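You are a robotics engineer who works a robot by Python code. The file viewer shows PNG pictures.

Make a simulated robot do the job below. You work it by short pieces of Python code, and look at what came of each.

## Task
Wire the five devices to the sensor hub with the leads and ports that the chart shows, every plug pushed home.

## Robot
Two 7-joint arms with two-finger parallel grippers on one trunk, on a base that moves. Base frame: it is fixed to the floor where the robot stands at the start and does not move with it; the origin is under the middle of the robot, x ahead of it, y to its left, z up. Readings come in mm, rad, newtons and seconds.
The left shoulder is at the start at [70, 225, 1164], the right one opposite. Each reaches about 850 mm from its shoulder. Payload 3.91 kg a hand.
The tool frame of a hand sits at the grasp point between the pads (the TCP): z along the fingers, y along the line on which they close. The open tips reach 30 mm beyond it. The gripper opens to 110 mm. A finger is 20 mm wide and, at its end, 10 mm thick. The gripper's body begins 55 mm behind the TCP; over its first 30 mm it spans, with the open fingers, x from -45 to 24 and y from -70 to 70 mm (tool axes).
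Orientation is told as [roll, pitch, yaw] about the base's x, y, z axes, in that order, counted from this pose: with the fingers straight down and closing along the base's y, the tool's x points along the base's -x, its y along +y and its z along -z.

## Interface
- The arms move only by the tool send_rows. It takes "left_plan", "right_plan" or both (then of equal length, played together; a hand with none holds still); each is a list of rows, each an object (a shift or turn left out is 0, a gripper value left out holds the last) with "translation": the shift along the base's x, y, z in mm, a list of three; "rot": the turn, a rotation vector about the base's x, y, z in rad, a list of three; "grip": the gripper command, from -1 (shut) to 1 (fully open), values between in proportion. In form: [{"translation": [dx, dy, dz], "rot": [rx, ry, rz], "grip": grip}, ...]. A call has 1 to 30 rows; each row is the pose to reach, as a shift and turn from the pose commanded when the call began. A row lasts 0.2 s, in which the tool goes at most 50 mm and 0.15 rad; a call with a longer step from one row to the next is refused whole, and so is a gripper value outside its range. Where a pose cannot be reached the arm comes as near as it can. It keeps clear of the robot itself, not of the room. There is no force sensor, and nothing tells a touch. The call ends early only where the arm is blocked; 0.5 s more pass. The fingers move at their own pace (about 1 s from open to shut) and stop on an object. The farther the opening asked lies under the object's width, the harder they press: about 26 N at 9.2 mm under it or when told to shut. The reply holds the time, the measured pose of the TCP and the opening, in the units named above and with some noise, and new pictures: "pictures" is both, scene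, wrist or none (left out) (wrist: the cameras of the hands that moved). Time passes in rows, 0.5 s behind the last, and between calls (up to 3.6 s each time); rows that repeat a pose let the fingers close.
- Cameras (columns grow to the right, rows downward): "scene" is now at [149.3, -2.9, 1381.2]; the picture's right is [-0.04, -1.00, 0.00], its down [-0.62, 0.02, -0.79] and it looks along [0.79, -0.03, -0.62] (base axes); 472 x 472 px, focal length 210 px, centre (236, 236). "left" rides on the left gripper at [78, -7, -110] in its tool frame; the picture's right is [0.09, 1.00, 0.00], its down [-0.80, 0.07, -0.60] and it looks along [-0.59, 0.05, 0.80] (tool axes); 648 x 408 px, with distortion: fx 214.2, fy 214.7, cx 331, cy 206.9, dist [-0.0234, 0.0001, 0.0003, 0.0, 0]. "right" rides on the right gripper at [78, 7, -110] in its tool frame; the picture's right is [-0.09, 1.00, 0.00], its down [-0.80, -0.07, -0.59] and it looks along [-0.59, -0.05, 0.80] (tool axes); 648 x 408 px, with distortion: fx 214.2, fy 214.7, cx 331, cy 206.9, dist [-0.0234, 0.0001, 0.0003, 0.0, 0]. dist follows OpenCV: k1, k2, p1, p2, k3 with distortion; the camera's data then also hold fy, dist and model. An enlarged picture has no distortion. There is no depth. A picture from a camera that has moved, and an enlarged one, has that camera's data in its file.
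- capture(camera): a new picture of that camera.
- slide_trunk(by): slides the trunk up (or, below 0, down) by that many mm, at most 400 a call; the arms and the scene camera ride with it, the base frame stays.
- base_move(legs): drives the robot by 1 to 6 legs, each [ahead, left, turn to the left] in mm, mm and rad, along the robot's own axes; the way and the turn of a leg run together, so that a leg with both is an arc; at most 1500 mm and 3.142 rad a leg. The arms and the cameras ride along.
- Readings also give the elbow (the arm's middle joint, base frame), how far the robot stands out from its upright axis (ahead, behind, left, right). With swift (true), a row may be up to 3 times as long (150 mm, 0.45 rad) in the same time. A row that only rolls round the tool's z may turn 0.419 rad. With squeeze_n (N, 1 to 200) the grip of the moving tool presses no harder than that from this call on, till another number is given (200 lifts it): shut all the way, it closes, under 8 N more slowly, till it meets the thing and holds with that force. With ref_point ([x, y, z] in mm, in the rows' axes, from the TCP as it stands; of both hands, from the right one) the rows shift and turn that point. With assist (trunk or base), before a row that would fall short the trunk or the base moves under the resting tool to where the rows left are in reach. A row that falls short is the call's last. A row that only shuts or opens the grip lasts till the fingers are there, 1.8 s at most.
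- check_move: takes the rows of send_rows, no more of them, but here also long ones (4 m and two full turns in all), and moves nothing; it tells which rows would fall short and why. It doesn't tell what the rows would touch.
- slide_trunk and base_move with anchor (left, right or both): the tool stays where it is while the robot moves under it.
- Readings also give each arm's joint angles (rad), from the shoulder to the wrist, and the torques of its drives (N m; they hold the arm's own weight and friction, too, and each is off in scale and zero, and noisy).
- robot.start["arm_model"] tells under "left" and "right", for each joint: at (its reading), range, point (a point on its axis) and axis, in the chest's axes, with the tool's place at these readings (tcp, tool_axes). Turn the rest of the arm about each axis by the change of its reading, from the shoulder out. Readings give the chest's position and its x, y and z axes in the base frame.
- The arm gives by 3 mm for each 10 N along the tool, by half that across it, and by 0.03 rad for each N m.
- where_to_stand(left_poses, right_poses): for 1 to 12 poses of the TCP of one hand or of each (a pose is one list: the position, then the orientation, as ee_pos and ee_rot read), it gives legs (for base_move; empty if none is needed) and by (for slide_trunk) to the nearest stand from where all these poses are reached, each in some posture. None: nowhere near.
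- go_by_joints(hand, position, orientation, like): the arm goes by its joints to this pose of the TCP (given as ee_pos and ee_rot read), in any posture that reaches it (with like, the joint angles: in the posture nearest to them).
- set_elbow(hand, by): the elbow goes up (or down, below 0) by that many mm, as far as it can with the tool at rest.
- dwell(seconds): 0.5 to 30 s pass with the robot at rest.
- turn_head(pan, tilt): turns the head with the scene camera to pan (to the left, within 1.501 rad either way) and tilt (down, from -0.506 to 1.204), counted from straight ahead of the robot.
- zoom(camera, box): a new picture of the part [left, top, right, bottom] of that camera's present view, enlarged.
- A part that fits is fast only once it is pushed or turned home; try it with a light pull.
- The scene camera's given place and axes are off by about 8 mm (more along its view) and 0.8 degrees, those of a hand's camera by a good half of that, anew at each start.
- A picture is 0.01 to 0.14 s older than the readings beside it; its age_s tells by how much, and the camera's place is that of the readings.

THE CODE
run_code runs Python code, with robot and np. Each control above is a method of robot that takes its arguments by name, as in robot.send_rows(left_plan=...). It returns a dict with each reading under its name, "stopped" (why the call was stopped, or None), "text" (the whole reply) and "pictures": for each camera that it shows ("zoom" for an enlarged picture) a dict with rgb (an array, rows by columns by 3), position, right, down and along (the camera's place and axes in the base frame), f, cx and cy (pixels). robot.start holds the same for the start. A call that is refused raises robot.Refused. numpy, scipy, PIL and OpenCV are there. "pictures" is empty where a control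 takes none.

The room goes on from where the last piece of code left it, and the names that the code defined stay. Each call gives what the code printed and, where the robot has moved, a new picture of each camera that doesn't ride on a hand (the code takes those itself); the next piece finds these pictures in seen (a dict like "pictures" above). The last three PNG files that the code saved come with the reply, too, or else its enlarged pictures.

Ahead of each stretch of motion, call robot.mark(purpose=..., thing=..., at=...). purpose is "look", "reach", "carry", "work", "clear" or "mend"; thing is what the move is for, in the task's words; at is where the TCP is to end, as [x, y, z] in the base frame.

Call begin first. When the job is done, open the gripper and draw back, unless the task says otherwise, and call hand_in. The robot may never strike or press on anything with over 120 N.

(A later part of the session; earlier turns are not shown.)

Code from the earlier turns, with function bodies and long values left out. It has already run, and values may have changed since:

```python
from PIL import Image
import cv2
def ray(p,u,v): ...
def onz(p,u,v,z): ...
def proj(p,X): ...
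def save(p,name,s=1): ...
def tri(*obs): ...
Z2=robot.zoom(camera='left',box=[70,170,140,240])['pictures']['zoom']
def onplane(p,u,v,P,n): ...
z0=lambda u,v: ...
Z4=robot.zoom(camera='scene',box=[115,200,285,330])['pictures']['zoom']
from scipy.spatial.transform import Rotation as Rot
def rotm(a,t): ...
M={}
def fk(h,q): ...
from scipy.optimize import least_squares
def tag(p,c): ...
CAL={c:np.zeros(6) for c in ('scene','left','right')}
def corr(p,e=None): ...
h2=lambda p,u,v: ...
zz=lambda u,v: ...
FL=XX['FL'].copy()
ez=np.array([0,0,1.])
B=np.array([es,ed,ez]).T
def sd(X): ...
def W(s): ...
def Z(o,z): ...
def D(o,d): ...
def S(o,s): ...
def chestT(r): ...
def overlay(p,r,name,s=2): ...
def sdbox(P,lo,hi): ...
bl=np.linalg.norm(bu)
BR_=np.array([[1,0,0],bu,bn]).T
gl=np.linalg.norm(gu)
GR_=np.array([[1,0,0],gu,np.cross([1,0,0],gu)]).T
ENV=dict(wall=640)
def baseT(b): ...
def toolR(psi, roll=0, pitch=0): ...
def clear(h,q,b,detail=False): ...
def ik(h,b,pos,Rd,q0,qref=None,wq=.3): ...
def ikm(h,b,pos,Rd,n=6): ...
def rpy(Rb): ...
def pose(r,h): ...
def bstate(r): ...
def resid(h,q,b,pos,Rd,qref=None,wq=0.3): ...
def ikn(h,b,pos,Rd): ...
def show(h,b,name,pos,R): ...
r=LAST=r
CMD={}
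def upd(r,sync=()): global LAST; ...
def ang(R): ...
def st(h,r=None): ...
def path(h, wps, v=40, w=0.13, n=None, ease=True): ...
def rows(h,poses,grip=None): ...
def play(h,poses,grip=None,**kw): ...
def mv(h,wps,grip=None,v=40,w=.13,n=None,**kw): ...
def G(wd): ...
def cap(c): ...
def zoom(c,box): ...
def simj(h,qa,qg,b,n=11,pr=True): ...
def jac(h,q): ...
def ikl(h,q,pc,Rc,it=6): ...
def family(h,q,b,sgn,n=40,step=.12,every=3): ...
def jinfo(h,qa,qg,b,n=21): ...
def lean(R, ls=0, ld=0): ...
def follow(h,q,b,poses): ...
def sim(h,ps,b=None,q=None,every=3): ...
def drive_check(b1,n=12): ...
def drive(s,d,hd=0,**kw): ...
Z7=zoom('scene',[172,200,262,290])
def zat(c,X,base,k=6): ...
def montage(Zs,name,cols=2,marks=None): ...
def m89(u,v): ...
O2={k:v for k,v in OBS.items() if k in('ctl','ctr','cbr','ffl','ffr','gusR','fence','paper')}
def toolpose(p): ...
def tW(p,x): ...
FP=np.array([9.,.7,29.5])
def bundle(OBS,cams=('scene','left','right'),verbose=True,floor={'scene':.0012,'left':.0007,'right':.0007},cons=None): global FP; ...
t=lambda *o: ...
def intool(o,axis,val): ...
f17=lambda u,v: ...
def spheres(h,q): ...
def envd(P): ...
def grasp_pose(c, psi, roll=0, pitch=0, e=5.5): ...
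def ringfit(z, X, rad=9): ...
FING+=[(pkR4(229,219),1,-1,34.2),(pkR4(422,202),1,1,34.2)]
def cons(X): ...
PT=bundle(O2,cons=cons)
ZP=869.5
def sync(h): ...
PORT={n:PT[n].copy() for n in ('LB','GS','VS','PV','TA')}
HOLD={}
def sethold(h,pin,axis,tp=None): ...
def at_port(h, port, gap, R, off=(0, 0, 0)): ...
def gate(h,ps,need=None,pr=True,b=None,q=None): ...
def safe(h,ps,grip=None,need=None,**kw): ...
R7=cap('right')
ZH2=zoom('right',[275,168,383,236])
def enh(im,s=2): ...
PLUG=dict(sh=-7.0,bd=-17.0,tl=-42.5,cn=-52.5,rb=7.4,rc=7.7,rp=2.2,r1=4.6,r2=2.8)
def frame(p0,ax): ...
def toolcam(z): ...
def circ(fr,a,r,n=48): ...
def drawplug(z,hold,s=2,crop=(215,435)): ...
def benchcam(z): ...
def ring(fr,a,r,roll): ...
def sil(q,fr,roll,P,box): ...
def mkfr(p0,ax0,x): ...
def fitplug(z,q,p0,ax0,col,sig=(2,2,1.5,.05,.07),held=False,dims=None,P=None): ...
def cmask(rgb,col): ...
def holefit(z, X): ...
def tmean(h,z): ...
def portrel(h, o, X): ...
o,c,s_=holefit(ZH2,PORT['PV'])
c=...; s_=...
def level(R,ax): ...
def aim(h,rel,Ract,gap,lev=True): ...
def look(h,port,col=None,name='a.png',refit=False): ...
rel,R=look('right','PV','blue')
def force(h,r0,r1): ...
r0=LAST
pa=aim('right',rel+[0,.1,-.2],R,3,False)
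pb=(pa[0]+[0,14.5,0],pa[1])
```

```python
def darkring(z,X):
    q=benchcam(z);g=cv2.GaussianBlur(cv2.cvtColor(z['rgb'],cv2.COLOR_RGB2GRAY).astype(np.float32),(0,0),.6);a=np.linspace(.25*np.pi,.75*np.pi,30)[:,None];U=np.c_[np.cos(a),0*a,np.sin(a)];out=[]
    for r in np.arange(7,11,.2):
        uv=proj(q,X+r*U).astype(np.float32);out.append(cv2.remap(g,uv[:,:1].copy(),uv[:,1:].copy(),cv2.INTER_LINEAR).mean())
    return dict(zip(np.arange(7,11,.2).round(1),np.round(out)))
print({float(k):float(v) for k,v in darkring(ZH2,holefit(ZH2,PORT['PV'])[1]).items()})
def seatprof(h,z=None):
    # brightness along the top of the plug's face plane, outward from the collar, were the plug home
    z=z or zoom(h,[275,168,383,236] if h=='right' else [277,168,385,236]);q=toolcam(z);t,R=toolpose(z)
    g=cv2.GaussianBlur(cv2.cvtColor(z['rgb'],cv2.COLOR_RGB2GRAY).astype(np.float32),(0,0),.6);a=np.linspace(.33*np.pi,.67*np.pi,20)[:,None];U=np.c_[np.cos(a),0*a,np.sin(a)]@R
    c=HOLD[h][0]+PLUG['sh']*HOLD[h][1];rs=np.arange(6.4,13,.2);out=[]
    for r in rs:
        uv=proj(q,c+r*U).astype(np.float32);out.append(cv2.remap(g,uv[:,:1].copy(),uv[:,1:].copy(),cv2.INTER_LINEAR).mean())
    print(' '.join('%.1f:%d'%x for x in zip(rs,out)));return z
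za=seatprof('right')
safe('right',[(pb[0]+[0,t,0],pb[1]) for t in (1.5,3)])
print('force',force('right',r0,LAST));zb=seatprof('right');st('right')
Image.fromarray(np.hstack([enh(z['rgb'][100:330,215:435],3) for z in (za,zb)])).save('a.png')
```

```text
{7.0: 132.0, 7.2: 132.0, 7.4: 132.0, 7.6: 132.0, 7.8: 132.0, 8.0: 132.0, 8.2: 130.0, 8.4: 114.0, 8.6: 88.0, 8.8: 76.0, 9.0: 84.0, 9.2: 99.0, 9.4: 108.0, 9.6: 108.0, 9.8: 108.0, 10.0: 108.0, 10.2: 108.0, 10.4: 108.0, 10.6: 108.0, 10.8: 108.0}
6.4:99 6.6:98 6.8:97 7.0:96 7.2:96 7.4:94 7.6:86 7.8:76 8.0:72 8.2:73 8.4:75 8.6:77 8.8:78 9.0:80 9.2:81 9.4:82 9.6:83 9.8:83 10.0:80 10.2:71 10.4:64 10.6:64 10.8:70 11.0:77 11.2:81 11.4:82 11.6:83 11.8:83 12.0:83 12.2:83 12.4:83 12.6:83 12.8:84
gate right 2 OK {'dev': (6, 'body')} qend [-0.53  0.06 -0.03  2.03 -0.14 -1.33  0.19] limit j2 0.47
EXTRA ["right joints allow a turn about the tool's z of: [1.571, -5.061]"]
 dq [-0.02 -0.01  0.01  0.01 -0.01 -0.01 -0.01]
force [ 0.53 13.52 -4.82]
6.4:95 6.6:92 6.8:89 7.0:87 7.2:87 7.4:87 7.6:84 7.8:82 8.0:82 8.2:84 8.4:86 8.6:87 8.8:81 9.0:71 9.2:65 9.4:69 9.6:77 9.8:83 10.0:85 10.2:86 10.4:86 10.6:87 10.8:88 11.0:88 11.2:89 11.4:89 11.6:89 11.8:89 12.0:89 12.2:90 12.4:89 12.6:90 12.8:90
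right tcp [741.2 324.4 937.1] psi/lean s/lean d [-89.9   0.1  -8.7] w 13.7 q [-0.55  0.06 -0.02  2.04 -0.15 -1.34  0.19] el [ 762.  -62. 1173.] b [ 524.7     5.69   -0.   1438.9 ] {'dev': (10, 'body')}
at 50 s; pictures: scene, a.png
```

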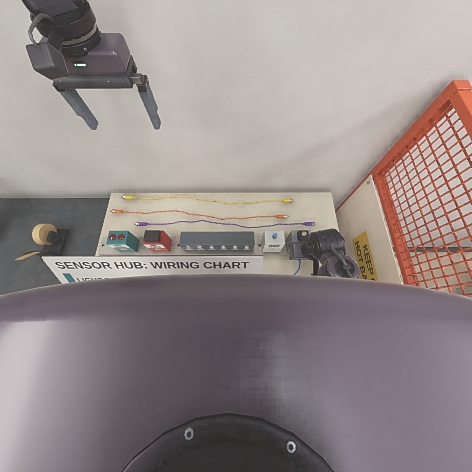

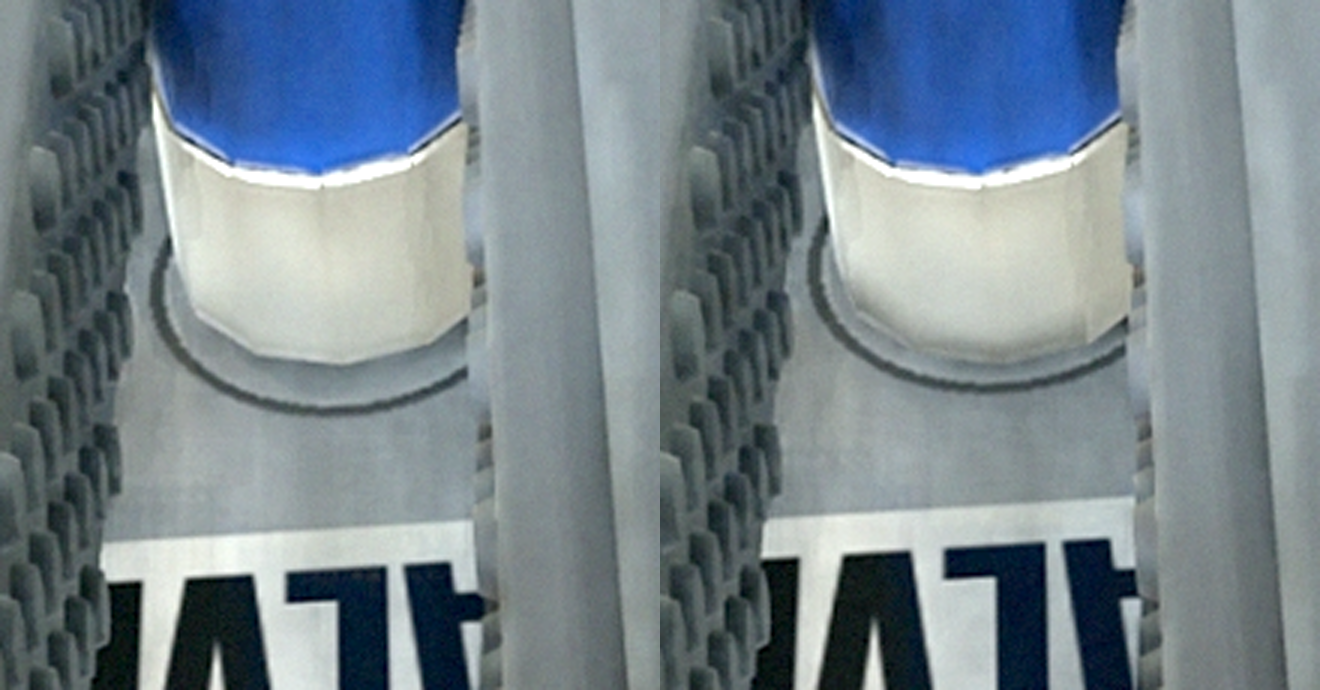

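```python
safe('right',[(pb[0]+[0,t,0],pb[1]) for t in (4.3,5.5)],need=dict(dev=0))
print('force',force('right',r0,LAST));zc=seatprof('right');st('right')
safe('right',[(pa[0]+[0,t,0],pa[1]) for t in (17,14,12,10.3)],need=dict(dev=0))
print('force',force('right',r0,LAST));zd=seatprof('right');st('right')
Image.fromarray(np.hstack([enh(z['rgb'][100:330,215:435],2.2) for z in (zb,zc,zd)])).save('a.png')
```

```text
gate right 2 OK {'dev': (5, 'body')} qend [-0.52  0.06 -0.03  2.02 -0.14 -1.33  0.19] limit j2 0.46
EXTRA ["right joints allow a turn about the tool's z of: [1.571, -5.061]"]
 dq [-0.02 -0.01  0.    0.01 -0.01 -0.02 -0.01]
force [ 0.15 16.68 -4.93]
6.4:90 6.6:87 6.8:84 7.0:82 7.2:82 7.4:82 7.6:80 7.8:78 8.0:77 8.2:79 8.4:82 8.6:81 8.8:74 9.0:65 9.2:62 9.4:68 9.6:76 9.8:80 10.0:82 10.2:82 10.4:83 10.6:84 10.8:84 11.0:85 11.2:85 11.4:86 11.6:86 11.8:86 12.0:86 12.2:86 12.4:86 12.6:86 12.8:86
right tcp [741.2 324.7 937.3] psi/lean s/lean d [-89.9   0.   -8.4] w 13.7 q [-0.54  0.06 -0.02  2.04 -0.15 -1.35  0.19] el [ 764.  -60. 1170.] b [ 524.7     5.55   -0.   1438.9 ] {'dev': (9, 'body')}
gate right 4 OK {'dev': (6, 'body')} qend [-0.55  0.07 -0.03  2.04 -0.14 -1.32  0.2 ] limit j2 0.47
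EXTRA ["right joints allow a turn about the tool's z of: [1.396, -5.061]"]
 dq [-0.01 -0.    0.01  0.01 -0.    0.01 -0.01]
force [ 1.18  0.02 -0.76]
6.4:96 6.6:93 6.8:91 7.0:89 7.2:89 7.4:88 7.6:85 7.8:83 8.0:84 8.2:86 8.4:88 8.6:90 8.8:86 9.0:74 9.2:67 9.4:68 9.6:76 9.8:83 10.0:86 10.2:87 10.4:88 10.6:89 10.8:89 11.0:90 11.2:90 11.4:91 11.6:90 11.8:90 12.0:91 12.2:91 12.4:91 12.6:91 12.8:91
right tcp [741.3 324.  936.7] psi/lean s/lean d [-90.    0.   -9.5] w 13.7 q [-0.56  0.07 -0.02  2.05 -0.14 -1.31  0.19] el [ 769.  -64. 1176.] b [ 524.7     5.97   -0.   1439.7 ] {'dev': (14, 'body')}
at 52 s; pictures: scene, a.png
```

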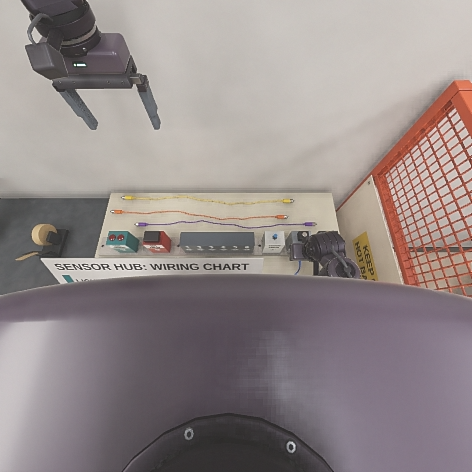

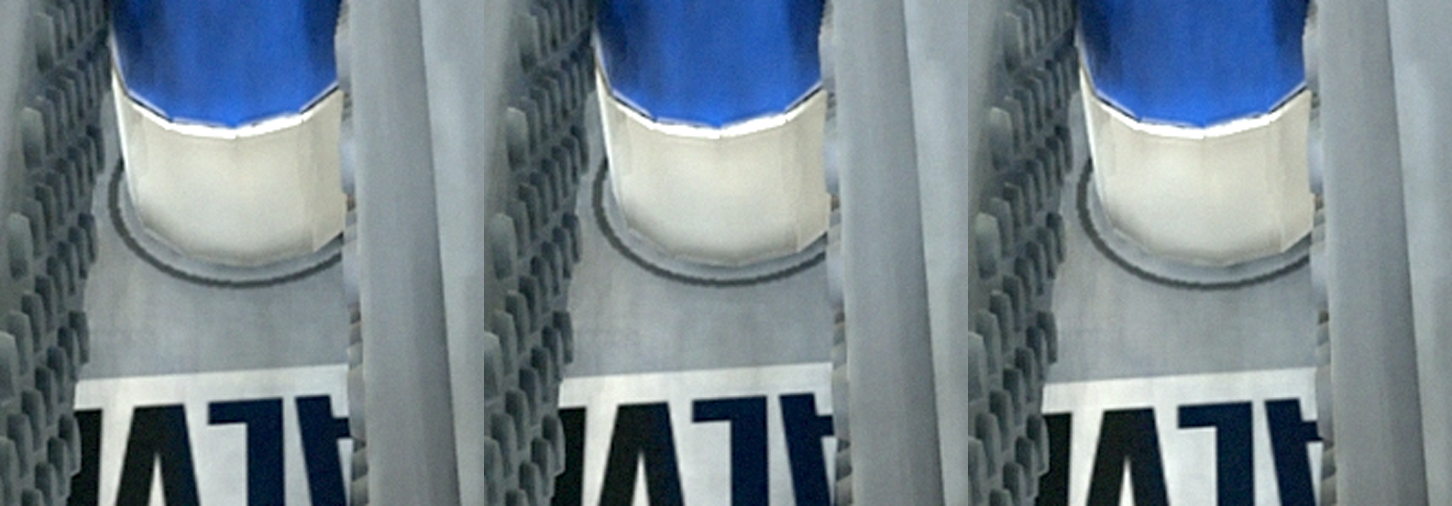

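```python
safe('right',[(pa[0]+[0,8.3,0],pa[1])],need=dict(dev=0))
print('force',force('right',r0,LAST));zd=seatprof('right');st('right')
Image.fromarray(np.hstack([enh(z['rgb'][100:330,215:435],2.2) for z in (zc,zd)])).save('a.png')
```

```text
gate right 1 OK {'dev': (12, 'body')} qend [-0.56  0.07 -0.03  2.04 -0.13 -1.31  0.2 ] limit j4 0.47
EXTRA ["right joints allow a turn about the tool's z of: [1.396, -5.061]"]
 dq [-0.01 -0.    0.    0.01 -0.01  0.01 -0.  ]
force [ 1.69 -5.84  1.18]
6.4:84 6.6:81 6.8:79 7.0:78 7.2:78 7.4:76 7.6:72 7.8:71 8.0:71 8.2:73 8.4:74 8.6:76 8.8:76 9.0:68 9.2:59 9.4:56 9.6:61 9.8:68 10.0:72 10.2:74 10.4:75 10.6:75 10.8:76 11.0:76 11.2:77 11.4:77 11.6:77 11.8:77 12.0:77 12.2:77 12.4:78 12.6:78 12.8:78
right tcp [740.5 323.8 936.1] psi/lean s/lean d [-89.9   0.1 -10. ] w 13.7 q [-0.57  0.07 -0.03  2.06 -0.14 -1.3   0.19] el [ 768.  -69. 1175.] b [ 524.77    5.9    -0.   1437.8 ] {'dev': (14, 'body')}
at 52 s; pictures: scene, a.png
```

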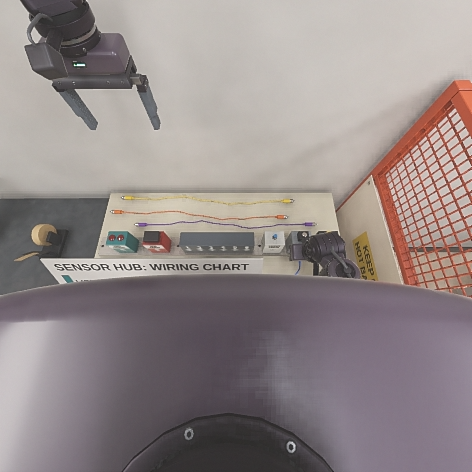

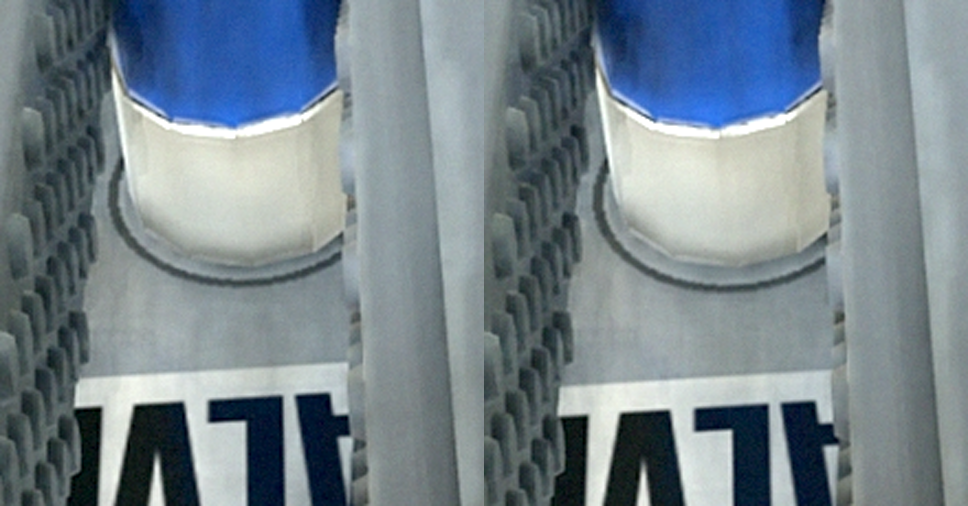

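```python
pn=(pa[0]+[0,11.3,0],pa[1]);print(pn[0])
robot.mark(purpose='clear',thing='blue plug in the pin valve',at=list(W([800,290,1030])))
safe('right',[pn]*4,grip=[None,G(28),G(28),G(28)],need=dict(dev=0))
ze=zoom('right',[275,140,383,208]);print(LAST['right_gripper_width'])
ps=path('right',[(pn[0]+[0,-5,35],pn[1]),([770,300,1010],toolR(-95,0,10)),([810,290,1030],toolR(-100,0,8))],v=30)
safe('right',ps,need=dict(fence=60,dev=0));st('right')
R8=cap('right');L4=cap('left');montage([ze,R8,L4,zat('right',PORT['PV'],R8)],'a.png')
```

```text
[741.77 322.96 937.06]
gate right 4 OK {'dev': (10, 'body')} qend [-0.55  0.07 -0.03  2.04 -0.14 -1.32  0.2 ] limit j2 0.47
EXTRA ["right joints allow a turn about the tool's z of: [1.396, -5.061]"]
 dq [-0.02  0.    0.    0.01 -0.    0.02 -0.  ]
27.6
gate right 7 OK {'dev': (18, 'body')} qend [-0.59 -0.25  0.3   2.35 -0.18 -1.58 -0.03] limit j2 0.16
EXTRA ["right joints allow a turn about the tool's z of: [3.84, 0.0]"]
 dq [-0.04  0.09 -0.12  0.01  0.37  0.02 -0.23]
right tcp [ 808.9  290.5 1028.6] psi/lean s/lean d [-99.8  -1.4  -8. ] w 27.6 q [-0.64 -0.15  0.18  2.36  0.2  -1.56 -0.27] el [ 706.  -84. 1190.] b [ 524.7     5.69   -0.   1439.6 ] {}
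at 56 s; pictures: scene, a.png
```

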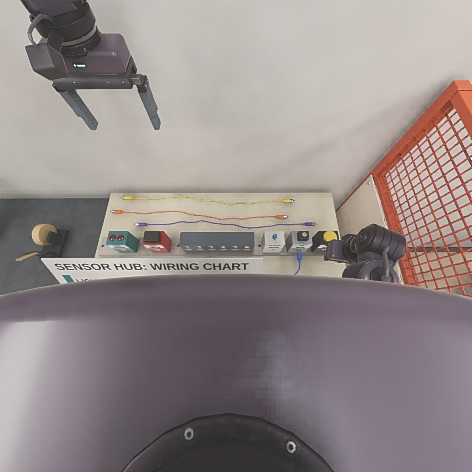

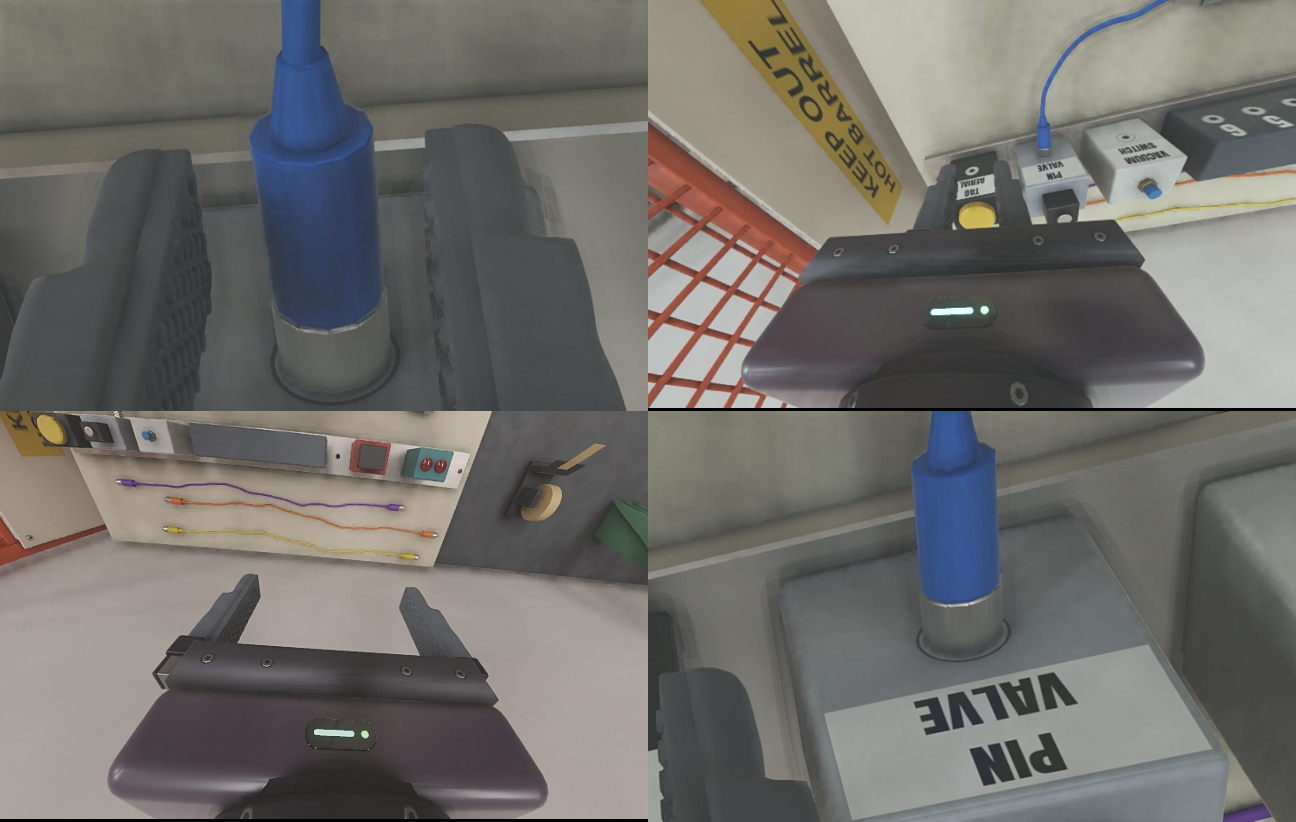

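```python
def follow(h,q,b,poses,avoid=True):
    R,t=baseT(b);Q=[];lo,hi=M[h]['rng'].T
    for p,Rd in poses:
        pc,Rc=R.T@(p-t),R.T@Rd
        P,A,p0,R0_,_=fk(h,q);dv=Rot.from_matrix(Rc@R0_.T).as_rotvec()
        for u in (.5,1):
            pu,Ru=p0+(pc-p0)*u,Rot.from_rotvec(dv*u).as_matrix()@R0_
            q=ikl(h,q,pu,Ru,3)
            if avoid:
                g=np.maximum(0,lo+.28-q)-np.maximum(0,q-hi+.28)
                if np.any(g):
                    nv=np.linalg.svd(jac(h,q))[2][-1];q=ikl(h,q+np.clip(.6*(nv@g),-.15,.15)*nv,pu,Ru,2)
        Q.append(q)
    return Q
b=bstate(LAST);sync('left');ql=np.array(LAST['left_joint angles'])
for pit in (-10,-15):
    gp,gR=grasp_pose([150,272,ZP],0,0,pit,4.5)
    for dz in (0,110):
        q,e,c=ikn('left',b,gp+[0,0,dz],gR);print(pit,dz,q,round(e,1),clear('left',q,b,True))
_=family('left',q,b,1,n=12);_=family('left',q,b,-1,n=12)
print('H6')
for roll in (0,10):
    R_=toolR(-90,-roll,-10);q,e,c=ikn('left',b,[560,315,935],R_);print(ang(R_),q,round(e,1),clear('left',q,b,True))
_=family('left',q,b,1,n=9);_=family('left',q,b,-1,n=12)
```

```text
-10 0 [-0.48  0.76  0.15  1.65 -1.21 -0.57  2.83] 0.2 {'chart': (46, 'fa'), 'gus': (30, 'cam'), 'dev': (18, 'body'), 'bench': (81, 'body'), 'fence': (567, 'sh'), 'wall': (289, 'body')}
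-10 110 [-0.37  0.14  0.32  2.    1.19 -2.01  0.14] 2.6 {'chart': (-34, 'fa'), 'gus': (-23, 'fa'), 'dev': (91, 'body'), 'bench': (190, 'body'), 'fence': (567, 'sh'), 'wall': (287, 'body')}
-15 0 [-0.46  0.76  0.17  1.59 -1.25 -0.47  2.79] 0.0 {'chart': (57, 'fa'), 'gus': (38, 'cam'), 'dev': (18, 'body'), 'bench': (77, 'body'), 'fence': (567, 'sh'), 'wall': (289, 'body')}
-15 110 [-0.64  0.84  0.47  1.9  -1.47 -0.35  3.  ] 14.2 {'chart': (31, 'j6'), 'gus': (48, 'cam'), 'dev': (88, 'body'), 'bench': (179, 'body'), 'fence': (567, 'sh'), 'wall': (295, 'body')}
[-0.69  0.9   0.45  1.91 -1.4  -0.3   3.02] el [  59.  -24. 1291.] LIM {'chart': (31, 'j6'), 'gus': (48, 'cam')}
[-0.86  1.1   0.44  1.94 -1.19 -0.17  3.1 ] el [  29.  -10. 1341.] LIM {'chart': (32, 'j6'), 'gus': (48, 'cam')}
[-1.07  1.26  0.5   1.97 -1.01 -0.07  3.17] el [  11.   12. 1385.] LIM {'chart': (34, 'j6'), 'gus': (48, 'cam')}
[-1.33  1.36  0.67  1.98 -0.89 -0.02  3.23] el [   4.   31. 1413.] LIM {'chart': (35, 'j6'), 'gus': (48, 'cam')}
[-0.6   0.77  0.49  1.89 -1.53 -0.4   2.98] el [  83.  -25. 1258.] LIM {'chart': (31, 'j6'), 'gus': (48, 'cam')}
[-0.46  0.59  0.57  1.85 -1.74 -0.55  2.95] el [ 124.  -16. 1214.] LIM {'chart': (30, 'j6'), 'gus': (48, 'cam')}
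[-0.32  0.43  0.67  1.8  -1.96 -0.71  2.95] el [ 164.    7. 1181.] LIM {'chart': (30, 'j6'), 'gus': (48, 'cam')}
[-0.18  0.3   0.78  1.75 -2.19 -0.86  3.01] el [ 199.   40. 1159.] LIM {'chart': (31, 'j6'), 'gus': (43, 'el')}
H6
[-90.  -0.  10.] [ 1.05  0.1  -1.79  1.42 -1.26 -0.3   2.88] 0.1 {'chart': (53, 'ua'), 'gus': (50, 'cam'), 'dev': (25, 'body'), 'bench': (122, 'body'), 'fence': (360, 'body'), 'wall': (188, 'j5')}
[-88.25   9.85  10.  ] [ 1.1  -0.07 -1.89  1.26 -1.38 -0.22  2.99] 0.2 {'chart': (65, 'ua'), 'gus': (71, 'cam'), 'dev': (16, 'body'), 'bench': (116, 'body'), 'fence': (335, 'j6'), 'wall': (192, 'j5')}
[ 1.15 -0.09 -1.95  1.28 -1.33 -0.16  3.02] el [ 347.  343. 1312.] LIM {'chart': (65, 'cam'), 'gus': (71, 'cam'), 'dev': (16, 'body')}
[ 1.29 -0.16 -2.15  1.33 -1.18  0.02  3.13] el [ 366.  354. 1348.] LIM {'chart': (65, 'cam'), 'gus': (71, 'cam'), 'dev': (16, 'body')}
[ 1.41 -0.25 -2.32  1.38 -1.    0.17  3.26] el [ 390.  356. 1383.] LIM {'chart': (59, 'j5'), 'gus': (71, 'cam'), 'dev': (16, 'body')}
[ 1.05 -0.06 -1.82  1.25 -1.42 -0.29  2.96] el [ 338.  333. 1289.]  {'chart': (54, 'ua'), 'gus': (71, 'cam'), 'dev': (16, 'body')}
[ 0.91 -0.03 -1.61  1.2  -1.54 -0.49  2.88] el [ 331.  312. 1257.] LIM {'chart': (21, 'el'), 'gus': (71, 'cam'), 'dev': (16, 'body')}
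[ 0.77 -0.04 -1.4   1.15 -1.66 -0.71  2.83] el [ 332.  287. 1229.] LIM {'chart': (-10, 'ua'), 'gus': (71, 'cam'), 'dev': (16, 'body')}
[ 0.64 -0.07 -1.19  1.1  -1.77 -0.93  2.79] el [ 341.  260. 1207.] LIM {'chart': (-34, 'ua'), 'gus': (71, 'cam'), 'dev': (16, 'body')}
at 56 s; pictures: none, as the robot has not moved
```

```python
ps=path('left',[([230,420,1250],toolR(-125,0,5)),([130,350,1120],toolR(-170,0,10)),([110,315,1040],toolR(180,0,10))],v=42,w=.13)
Q=sim('left',ps,every=2);gate('left',ps)
for c in ([150,272],[130,272],[170,272]):
  for roll,pit in ((0,10),(-6,10),(-6,15)):
    gp,gR=grasp_pose(c+[ZP],180,-roll,pit,4.5)
    CM=CMD['left'];CMD['left']=ps[-1];p2=path('left',[(gp+[0,0,50],gR),(gp,gR)]);CMD['left']=CM
    print(c,ang(gR).round(),end=' ');gate('left',p2,q=Q[-1])
```

```text
1 [ 2.5   0.73 -2.31  1.9  -1.3   0.59  2.44] el [ 113.  226. 1620.] {}
3 [ 2.52  0.91 -2.39  2.04 -1.27  0.45  2.16] el [  72.  201. 1591.] {}
5 [ 2.49  1.13 -2.42  2.12 -1.32  0.29  1.8 ] el [  34.  172. 1542.] {}
7 [ 2.41  1.36 -2.4   2.13 -1.37  0.16  1.39] el [  10.  137. 1486.] {}
9 [ 2.28  1.55 -2.35  2.09 -1.39  0.07  0.96] el [   1.  100. 1442.] {}
11 [ 2.13  1.67 -2.31  2.01 -1.34  0.03  0.52] el [   0.   71. 1421.] {'chart': (52, 'body')}
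13 [ 1.93  1.68 -2.35  1.95 -1.15 -0.02  0.27] el [   0.   63. 1420.] {}
14 [ 1.87  1.67 -2.34  1.93 -1.1  -0.02  0.23] el [   0.   64. 1422.] {}
gate left 15 OK {'chart': (52, 'body')} qend [ 1.87  1.67 -2.34  1.93 -1.1  -0.02  0.23] limit j5 0.08
[150, 272] [180. -10.   0.] gate left 7 OK {'chart': (20, 'j5'), 'dev': (18, 'body')} qend [ 1.23  1.33 -2.31  1.76 -0.47 -0.07  0.31] limit j3 0.21
[150, 272] [-179.  -10.    6.] gate left 6 OK {'chart': (33, 'j5'), 'dev': (7, 'body')} qend [ 1.26  1.26 -2.3   1.7  -0.59 -0.    0.38] limit j3 0.21
[150, 272] [-178.  -15.    6.] gate left 6 OK {'chart': (43, 'j5'), 'dev': (7, 'body')} qend [ 1.25  1.28 -2.31  1.66 -0.55  0.12  0.34] limit j3 0.21
[130, 272] [180. -10.   0.] gate left 6 OK {'chart': (32, 'j5'), 'dev': (18, 'body')} qend [ 1.24  1.36 -2.32  1.72 -0.47 -0.03  0.27] limit j3 0.20
[130, 272] [-179.  -10.    6.] gate left 6 OK {'chart': (44, 'j5'), 'dev': (7, 'body')} qend [ 1.26  1.29 -2.31  1.66 -0.59  0.04  0.33] limit j3 0.21
[130, 272] [-178.  -15.    6.] gate left 6 OK {'chart': (55, 'j5'), 'dev': (7, 'body')} qend [ 1.25  1.3  -2.31  1.61 -0.55  0.16  0.3 ] limit j3 0.21
[170, 272] [180. -10.   0.] gate left 7 NO {'chart': (9, 'j5'), 'gus': (35, 'body'), 'dev': (18, 'body')} qend [ 1.22  1.31 -2.3   1.79 -0.46 -0.12  0.35] limit j3 0.21
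[170, 272] [-179.  -10.    6.] gate left 7 OK {'chart': (26, 'j5'), 'gus': (39, 'body'), 'dev': (7, 'body')} qend [ 1.25  1.24 -2.3   1.73 -0.59 -0.04  0.42] limit j3 0.22
[170, 272] [-178.  -15.    6.] gate left 7 OK {'chart': (32, 'j5'), 'dev': (7, 'body')} qend [ 1.24  1.26 -2.3   1.69 -0.54  0.08  0.38] limit j3 0.22
at 56 s; pictures: none, as the robot has not moved
```

```python
robot.mark(purpose='reach',thing='left plug of the blue lead',at=list(W([145,272,894])))
ps=path('left',[([225,425,1250],toolR(-125,0,5)),([125,355,1120],toolR(-170,0,10)),([110,305,1010],toolR(180,0,12))],v=42,w=.13)
safe('left',ps,grip=G(34),need=dict(chart=35));st('left')
L5=cap('left');z1=zat('left',[150,272,ZP],L5,3);z2=zat('left',PORT['GS'],L5,2);z3=zat('left',PORT['LB'],L5);pk=montage([L5,z1,z2,z3],'a.png',marks=list(PORT.values()))
```

```text
gate left 16 OK {'chart': (58, 'body')} qend [ 1.75  1.64 -2.35  1.89 -0.96  0.02  0.19] limit j5 0.09
EXTRA ["left joints allow a turn about the tool's z of: [3.142, -2.793]"]
 dq [-0.02  0.03  0.01  0.03  0.01 -0.02 -0.01]
left tcp [ 112.3  302.3 1010.2] psi/lean s/lean d [179.8 -12.3  -0.1] w 34.2 q [ 1.73  1.67 -2.34  1.92 -0.95 -0.01  0.19] el [  -3.   69. 1424.] b [ 524.7     5.69   -0.   1442.2 ] {'chart': (54, 'j6')}
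at 60 s; pictures: scene, a.png
```

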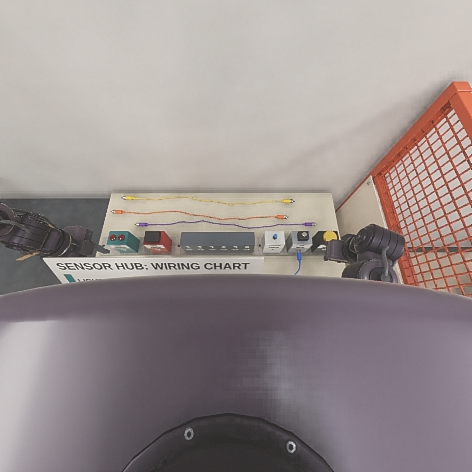

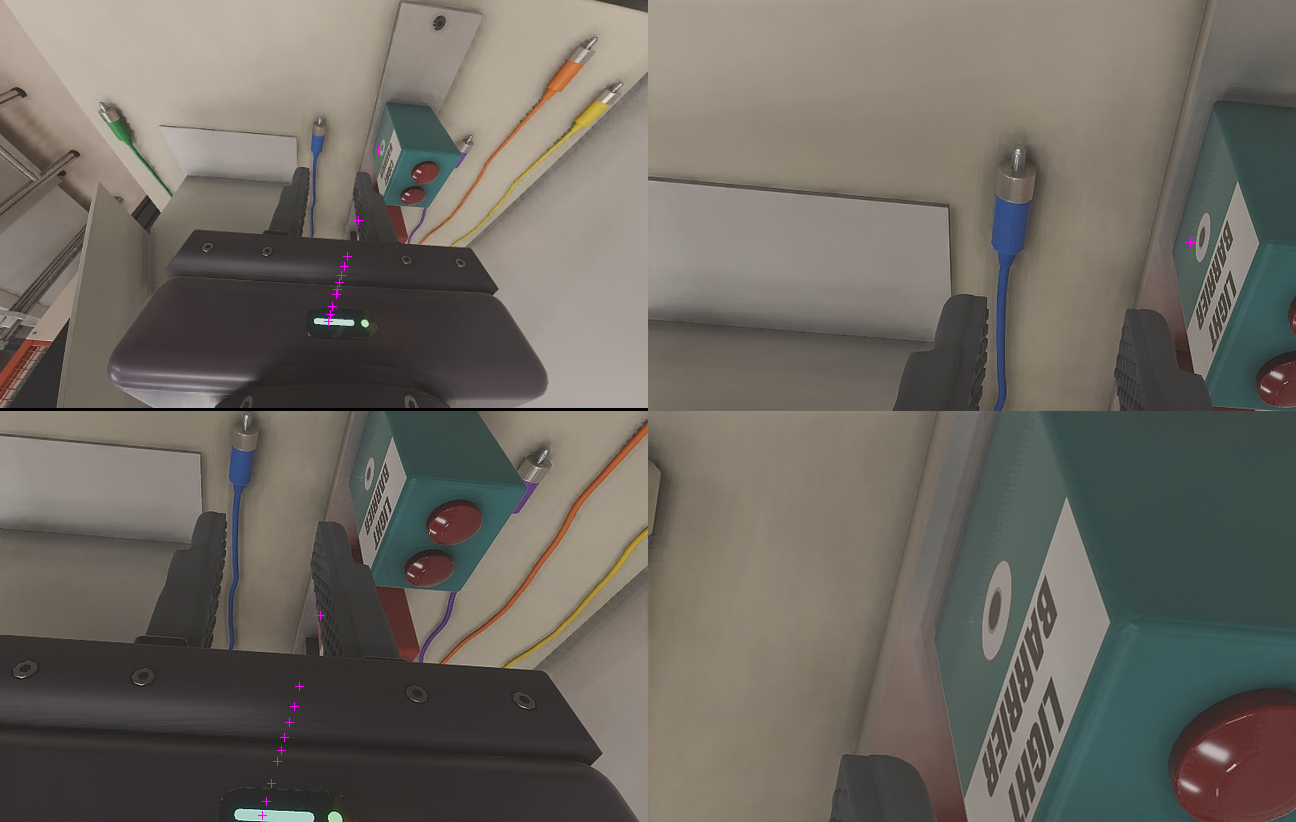

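```python
ZL5=[zat('left',X,L5) for X in (PT['pL'],PT['oL'],PT['yL'],PT['scL'],[130,40,ZP],[140,283,ZP])]
pk5=montage(ZL5,'a.png',marks=[PT[n] for n in('pL','oL','yL','scL','ffl')])
ZF5=[zoom('left',[277,140,385,208])];pkf=montage(ZF5,'b.png',cols=1)
print(toolpose(L5)[0],pose(LAST,'left')[0],CMD['left'][0])
```

```text
[ 111.97  304.08 1009.64] [ 112.29  302.34 1010.2 ] [ 110.  305. 1010.]
at 60 s; pictures: a.png, b.png
```

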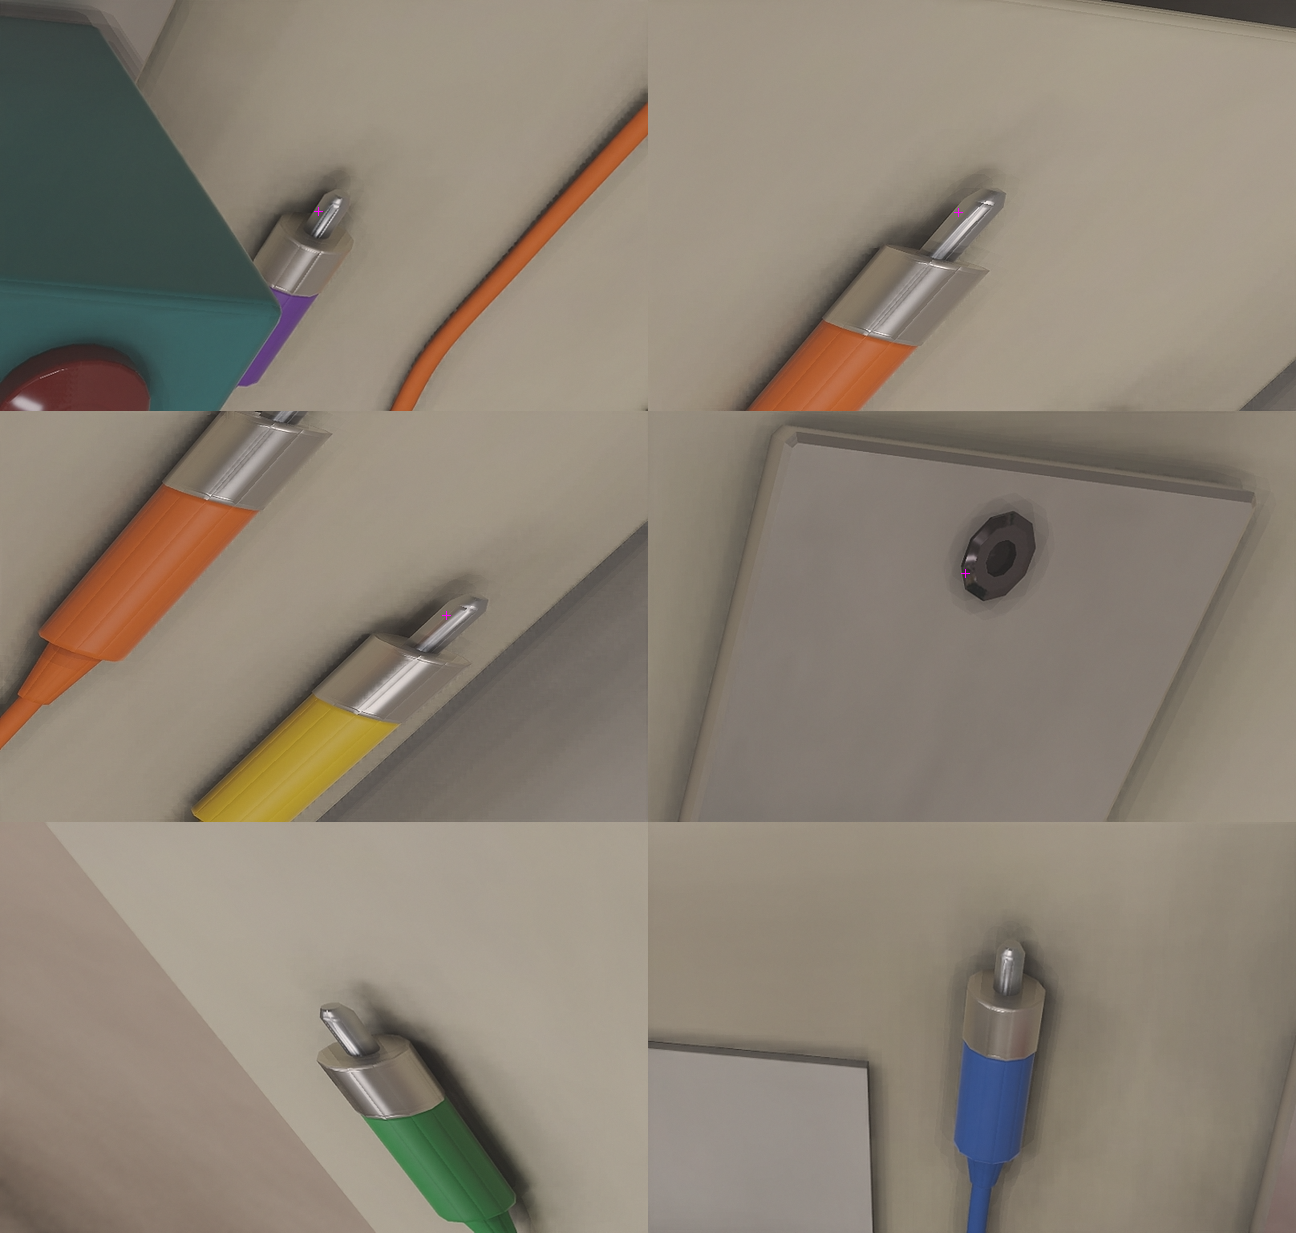

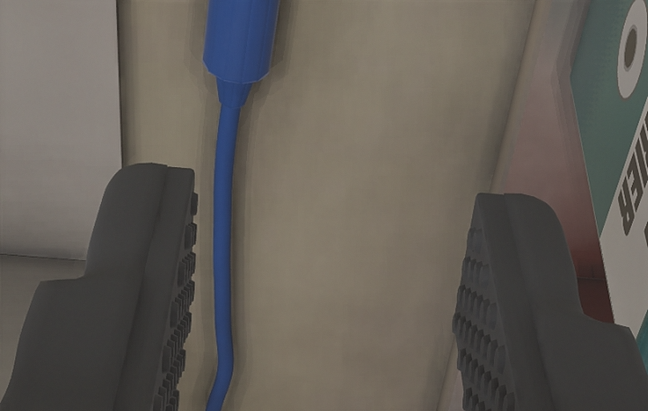

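```python
O2['pL'].append(pk5(331,204));O2['oL'].append(pk5(981,205));O2['yL'].append(pk5(465,610));O2['scL'].append(pk5(1001,558));O2['LB'].append(pk(995,610))
O2['gL']=[pk5(333,1016),h2(Z4,45,675),(Z2,466/1.5,218/1.5)];O2['ffl'].append((L5,160,125))
FING+=[(pkf(194,169),1,-1,34.2),(pkf(476,193),1,1,34.2)]
for i,(u,v) in enumerate([(181,520),(301,520),(421,520)]): O2['H%d'%(i+1)]=[h2(Z7,u,v)]
GRP={}
def gkey(p): return (p['cam'],)+tuple(np.round(p['position'],1))
from scipy.sparse import lil_matrix
def bundle(OBS,verbose=True,init={}):
    global FP
    cams=('scene','left','right');names=list(OBS)
    X0=[W(PT[n]) if n in PT else (W(init[n]) if n in init else tri(*[(corr(p),u,v) for p,u,v in OBS[n]])[0]) for n in names]
    sg={'scene':np.array([5,5,8,.008,.008,.008]),'left':np.array([3,3,4,.005,.005,.005]),'right':np.array([3,3,4,.005,.005,.005])};sv=np.array([.7,.7,.7,.0015,.0015,.0015])
    keys=sorted({gkey(p) for n in names for p,u,v in OBS[n]});gi={k:i for i,k in enumerate(keys)};ng=6*len(keys)
    ob=[(j,p,u,v) for j,n in enumerate(names) for p,u,v in OBS[n]]
    def prep(L):
        C=[]
        for p in L:
            c=np.array([p['right'],p['down'],p['along']]).T;U,_,V=np.linalg.svd(c);C.append(U@V)
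        return np.array(C),np.array([p['position'] for p in L]),np.array([cams.index(p['cam']) for p in L])
    def nrm(p,u,v):
        o,d=ray(p,u,v);return np.array([d@p['right'],d@p['down']])/(d@p['along'])
    C,Pp,ci=prep([o[1] for o in ob]);xy=np.array([nrm(*o[1:]) for o in ob]);ji=np.array([o[0] for o in ob]);g_=np.array([gi[gkey(o[1])] for o in ob]);sig=np.array([np.hypot(1./o[1]['f'],.0006) for o in ob])
    Cf,Pf,cf=prep([o[0][0] for o in FING]);xyf=np.array([nrm(*o[0]) for o in FING]);TP=[toolpose(o[0][0]) for o in FING];sf=np.array([np.hypot(.8/o[0][0]['f'],.001) for o in FING])
    SG=np.array([sg[c] for c in cams]);pl=[names.index(n) for n in('bR','oR','yR','pR','yL','oL','pL','gR','gL')];pn_=[names.index(n) for n in PORT];hn=[names.index('H%d'%i) for i in range(1,7)]
    def pr(C,P,E,X):
        v=np.einsum('nji,nj->ni',C,X-P)-E[:,:3];v=Rot.from_rotvec(-E[:,3:]).apply(v);return v[:,:2]/v[:,2:],np.linalg.norm(v,axis=1)
    def f(x,full=False):
        E=x[:18].reshape(3,6)*SG;fp=x[18:21];V=x[21:21+ng].reshape(-1,6)*sv;X=x[21+ng:].reshape(-1,3)
        a,dist=pr(C,Pp,E[ci]+V[g_],X[ji]);r1=(a-xy)/np.hypot(sig,.15/dist)[:,None]
        Xf=np.array([W(t+R@[o[1]*fp[0],o[2]*(o[3]/2+fp[1]),fp[2]]) for (t,R),o in zip(TP,FING)]);r2=(pr(Cf,Pf,E[cf],Xf)[0]-xyf)/sf[:,None]
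        S_=(X-FL)@B;z=S_[pl,2];Pn=S_[pn_];A=np.c_[np.ones(len(Pn)),Pn[:,0]];dd=Pn[:,1]-A@np.linalg.lstsq(A,Pn[:,1],rcond=None)[0];pit=np.diff(S_[hn,0])
        if full: return r1,r2
        return np.r_[x[:18],(fp-[9.5,.6,29.7])/[1,.5,.4],x[21:21+ng],r1.ravel(),r2.ravel(),(z-z.mean())/.2,(Pn[:,2]-Pn[:,2].mean())/.1,dd/.15,(pit-pit.mean())/.05]
    s=least_squares(f,np.r_[np.concatenate([CAL[c]/sg[c] for c in cams]),FP,np.zeros(ng),np.ravel(X0)],loss='soft_l1',max_nfev=60)
    for i,c in enumerate(cams): CAL[c]=s.x[6*i:6*i+6]*sg[c]
    FP=s.x[18:21];X=s.x[21+ng:].reshape(-1,3);r1,r2=f(s.x,True)
    for k in keys: GRP[k]=s.x[21+6*gi[k]:27+6*gi[k]]*sv
    if verbose:
        for j,(n,Xi) in enumerate(zip(names,X)): print(n,sd(Xi).round(1),np.linalg.norm(r1[ji==j],axis=1).round(1))
        for c in cams: print(c,CAL[c][:3],np.degrees(CAL[c][3:]))
        print('FP',FP,np.linalg.norm(r2,axis=1).round(1))
        if verbose>1:
            for k in keys: print(k[0],sd(k[1:]).round(),GRP[k][:3],GRP[k][3:]*1000)
    return {n:sd(x) for n,x in zip(names,X)}
PT=bundle(O2,2,init=PORT)
```

```text
ctl [ 154.8  234.7 1226.2] [0.3 0.  0.2]
ctr [ 575.1  236.  1225.4] [0.5 0.2 0. ]
cbr [574.8  85.9 966. ] [0.3 0.3]
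ffl [154.8  90.7 860.7] [0.6 0.9 0.3 0.8 0.9 0.5]
ffr [575.4  90.1 859.2] [0.2 0.3]
gusR [495.1  96.6 858.7] [0.5 0.8]
fence [1004.5  608.1 1302. ] [0.2 0.2]
paper [-377.9  219.4  821.6] [0.5 0.5 0.2 0.3 1.4]
bR [759.  282.4 867.9] [0.2 0.2 0.2 0.6 0.2]
oR [729.  498.8 867.9] [0.1 0.3 0.6 0.3 0.3]
yR [759.4 570.6 867.9] [0.2 0.1 0.6 0.4 0.3]
pR [835.5 467.1 867.9] [0.2 0.7]
yL [ 55.7 593.4 867.9] [0.4 0.3 0.1]
oL [ 25.1 529.5 867.9] [0.2 0.1 0.1]
pL [130.7 472.2 867.9] [0.8 0.7 1.1 1. ]
BL [  2.  620.3 858.7] [0.4 0.7]
BR [922.5 615.6 857.5] [0.2 0.7 0.4 0.6]
PV [740.3 351.9 909.8] [0.2 0.1 0.1 0.5 0.2]
TA [829.9 351.3 909.8] [0.5 0.9 0.5 0.4]
VS [650.  352.5 909.8] [0.3 0.1 0.2 0.2 0.6]
LB [129.8 356.  909.8] [0.2 0.4 0.5]
GS [249.3 355.2 909.8] [0.2 0.1]
scL [ 30.1 384.4 872.9] [0.7 1.1 0.3 0.4]
gR [832.3  43.4 867.9] [0.2 0.2]
H6 [559.9 353.1 909.8] [0.4 0.3]
H5 [519.8 353.4 909.8] [0.1 0.3]
H4 [479.8 353.6 909.9] [0.3 0.3]
gL [128.4  40.6 867.9] [0.2 0.3 0.2]
H1 [359.5 354.5 909.8] [0.5]
H2 [399.6 354.2 909.8] [0.4]
H3 [439.7 353.9 909.8] [0.3]
scene [ 1.71 -4.4   8.18] [ 0.34 -0.26  0.04]
left [-0.15 -0.51 -6.78] [-0.15 -0.11 -0.23]
right [ 2.29  3.83 -3.7 ] [-0.18  0.09 -0.08]
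FP [ 9.65  0.69 29.7 ] [0.2 0.4 0.4 0.2 0.5 0.6 0.9 1.9 0.5 1.  1.  0.7 1.1 0.1 1.2]
left [-318.  158. 1177.] [-0.22 -0.17 -0.5 ] [ 0.41 -1.04 -0.05]
left [ 265. -148. 1176.] [ 0.17 -0.02 -0.02] [-0.05  0.43  0.44]
left [  13.  297. 1101.] [-0.82 -0.16  0.25] [-0.16  0.43 -0.63]
left [ 320.  395. 1453.] [-0.27 -0.18  0.34] [ 0.06 -0.81  0.11]
right [-227. -187. 1199.] [ 0.01  0.04 -0.  ] [-0.07  0.03  0.08]
right [ 571. -330. 1200.] [ 0.14  0.03 -0.14] [-0.14  0.65  0.01]
right [ 625.  292. 1018.] [ 0.55 -0.35 -0.28] [ 0.26 -0.25 -0.11]
right [ 730.  205. 1027.] [-0.16  0.08 -0.64] [-0.13 -0.89 -0.26]
right [ 676.  288. 1105.] [-0.16  0.51  0.3 ] [-0.25  0.62  0.36]
scene [-316. -218. 1382.] [-0.26  0.42 -0.37] [-2.62 -2.03 -0.92]
scene [-341. -157. 1381.] [0.03 0.09 0.03] [-0.1   0.05 -0.22]
scene [ 463. -422. 1612.] [ 0.13 -0.15 -0.05] [0.77 0.62 0.39]
scene [ 463. -386. 1387.] [ 0.03 -0.01  0.52] [-0.17  0.11 -0.  ]
scene [ 522.  121. 1614.] [ 0.09 -0.4  -0.03] [1.47 0.34 0.72]
at 60 s; pictures: none, as the robot has not moved
```

```python
for n in PORT: PORT[n]=PT[n].copy()
ZP=868.2;NRM=np.array([np.sin(np.radians(.38)),np.cos(np.radians(.38)),0])
def envd(P):
    o={}
    o['chart']=sdbox((P-[0,87,964])@BR_,[154,0,-6],[577,bl,0])
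    Q=(P-[0,258,860])@GR_
    o['gus']=np.minimum(sdbox(Q,[232,0,0],[238,gl,70]),sdbox(Q,[493,0,0],[499,gl,70]))
    o['dev']=np.min([sdbox(P,[98,355,860],[164,405,967]),sdbox(P,[217,354,860],[283,404,962]),sdbox(P,[226,361,860],[274,397,980]),sdbox(P,[337,353,860],[584,401,957]),sdbox(P,[616,351,860],[863,402,962]),sdbox(P,[642,369,860],[657,385,985]),sdbox(P,[719,361,860],[760,392,992]),sdbox(P,[805,353,860],[853,400,974])],0)
    o['bench']=sdbox(P,[-1500,0,825],[922,617,860])
    o['fence']=sdbox(P,[985,-900,0],[1030,620,1305])
    o['wall']=ENV['wall']-P[:,1]
    return o
def findplug(h,col,guess,axis,base=None,k=5):
    # guess: pin's ball centre; returns it and the axis, fitted on the bench
    base=base or cap(h);axis=np.array(axis,float);axis/=np.linalg.norm(axis);z=zat(h,np.array(guess)-25*axis,base,k)
    o=fitplug(z,benchcam(z),np.array(guess,float),axis,col,sig=(6,6,.3,.25,.004));print('plug',o[0],o[1],'az',np.degrees(np.arctan2(o[1][1],o[1][0])).round(1),'cost',round(o[3]))
    q=benchcam(z);im=z['rgb'].copy();fr=frame(o[0],o[1]);P=PLUG
    for a,r in[(0,P['rp']),(P['sh'],P['rc']),(P['bd'],P['rb']),(P['tl'],P['rb']),(P['cn'],P['r2'])]:
        for u,v in proj(q,circ(fr,a,r,24)): cv2.circle(im,(int(u),int(v)),1,(255,0,255),-1)
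    Image.fromarray(np.hstack([im[:408],base['rgb']])).save('a.png');return o[0],o[1]
g=Z(pk5(1011,951),ZP);a=g-Z(pk5(987,1145),ZP);print(g,a)
pin,ax=findplug('left','blue',g,a,L5)
def grasp_from(pin,ax,rev,lean_d=0,pitch=0,e=4.5,back=30):
    psi=np.degrees(np.arctan2(ax[1],ax[0]))+(0 if rev else 180);c=pin-back*ax;c[2]=ZP
    R=toolR(psi,0,pitch);R=Rot.from_rotvec(np.radians(lean_d)*ax*(1 if np.cross(ax,ez)[1]>0 else -1)).as_matrix()@R
    return c-R[:,2]*(30-e),R
gp,gR=grasp_from(pin,ax,True,0,9);print(gp,ang(gR))
sync('left');ps=path('left',[(gp+[-6,3,75],gR),(gp+[0,0,30],gR)],v=30)
safe('left',ps,need=dict(chart=25));st('left')
L6=cap('left');pin,ax=findplug('left','blue',pin,ax,L6,4);print(toolpose(L6)[0]-CMD['left'][0],pose(LAST,'left')[0]-CMD['left'][0])
```

```text
[124.45 289.85 868.2 ] [-43.77   3.16   0.  ]
plug [131.65 289.03 867.76] [-1.    0.07  0.  ] az 176.1 cost 536
[157.6  287.26 893.39] [176.09  -8.98   0.61]
gate left 6 NO {'chart': (18, 'j5'), 'dev': (13, 'body')} qend [ 1.33  1.35 -2.3   1.83 -0.58 -0.11  0.29] limit j3 0.24
Traceback (most recent call last):
  File "code56", line 30, in <module>
    safe('left',ps,need=dict(chart=25));st('left')
    ~~~~^^^^^^^^^^^^^^^^^^^^^^^^^^^^^^^
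  File "code39", line 16, in safe
    if not ok: raise RuntimeError('gate refused')
               ^^^^^^^^^^^^^^^^^^^^^^^^^^^^^^^^^^
RuntimeError: gate refused
at 60 s; pictures: a.png
```

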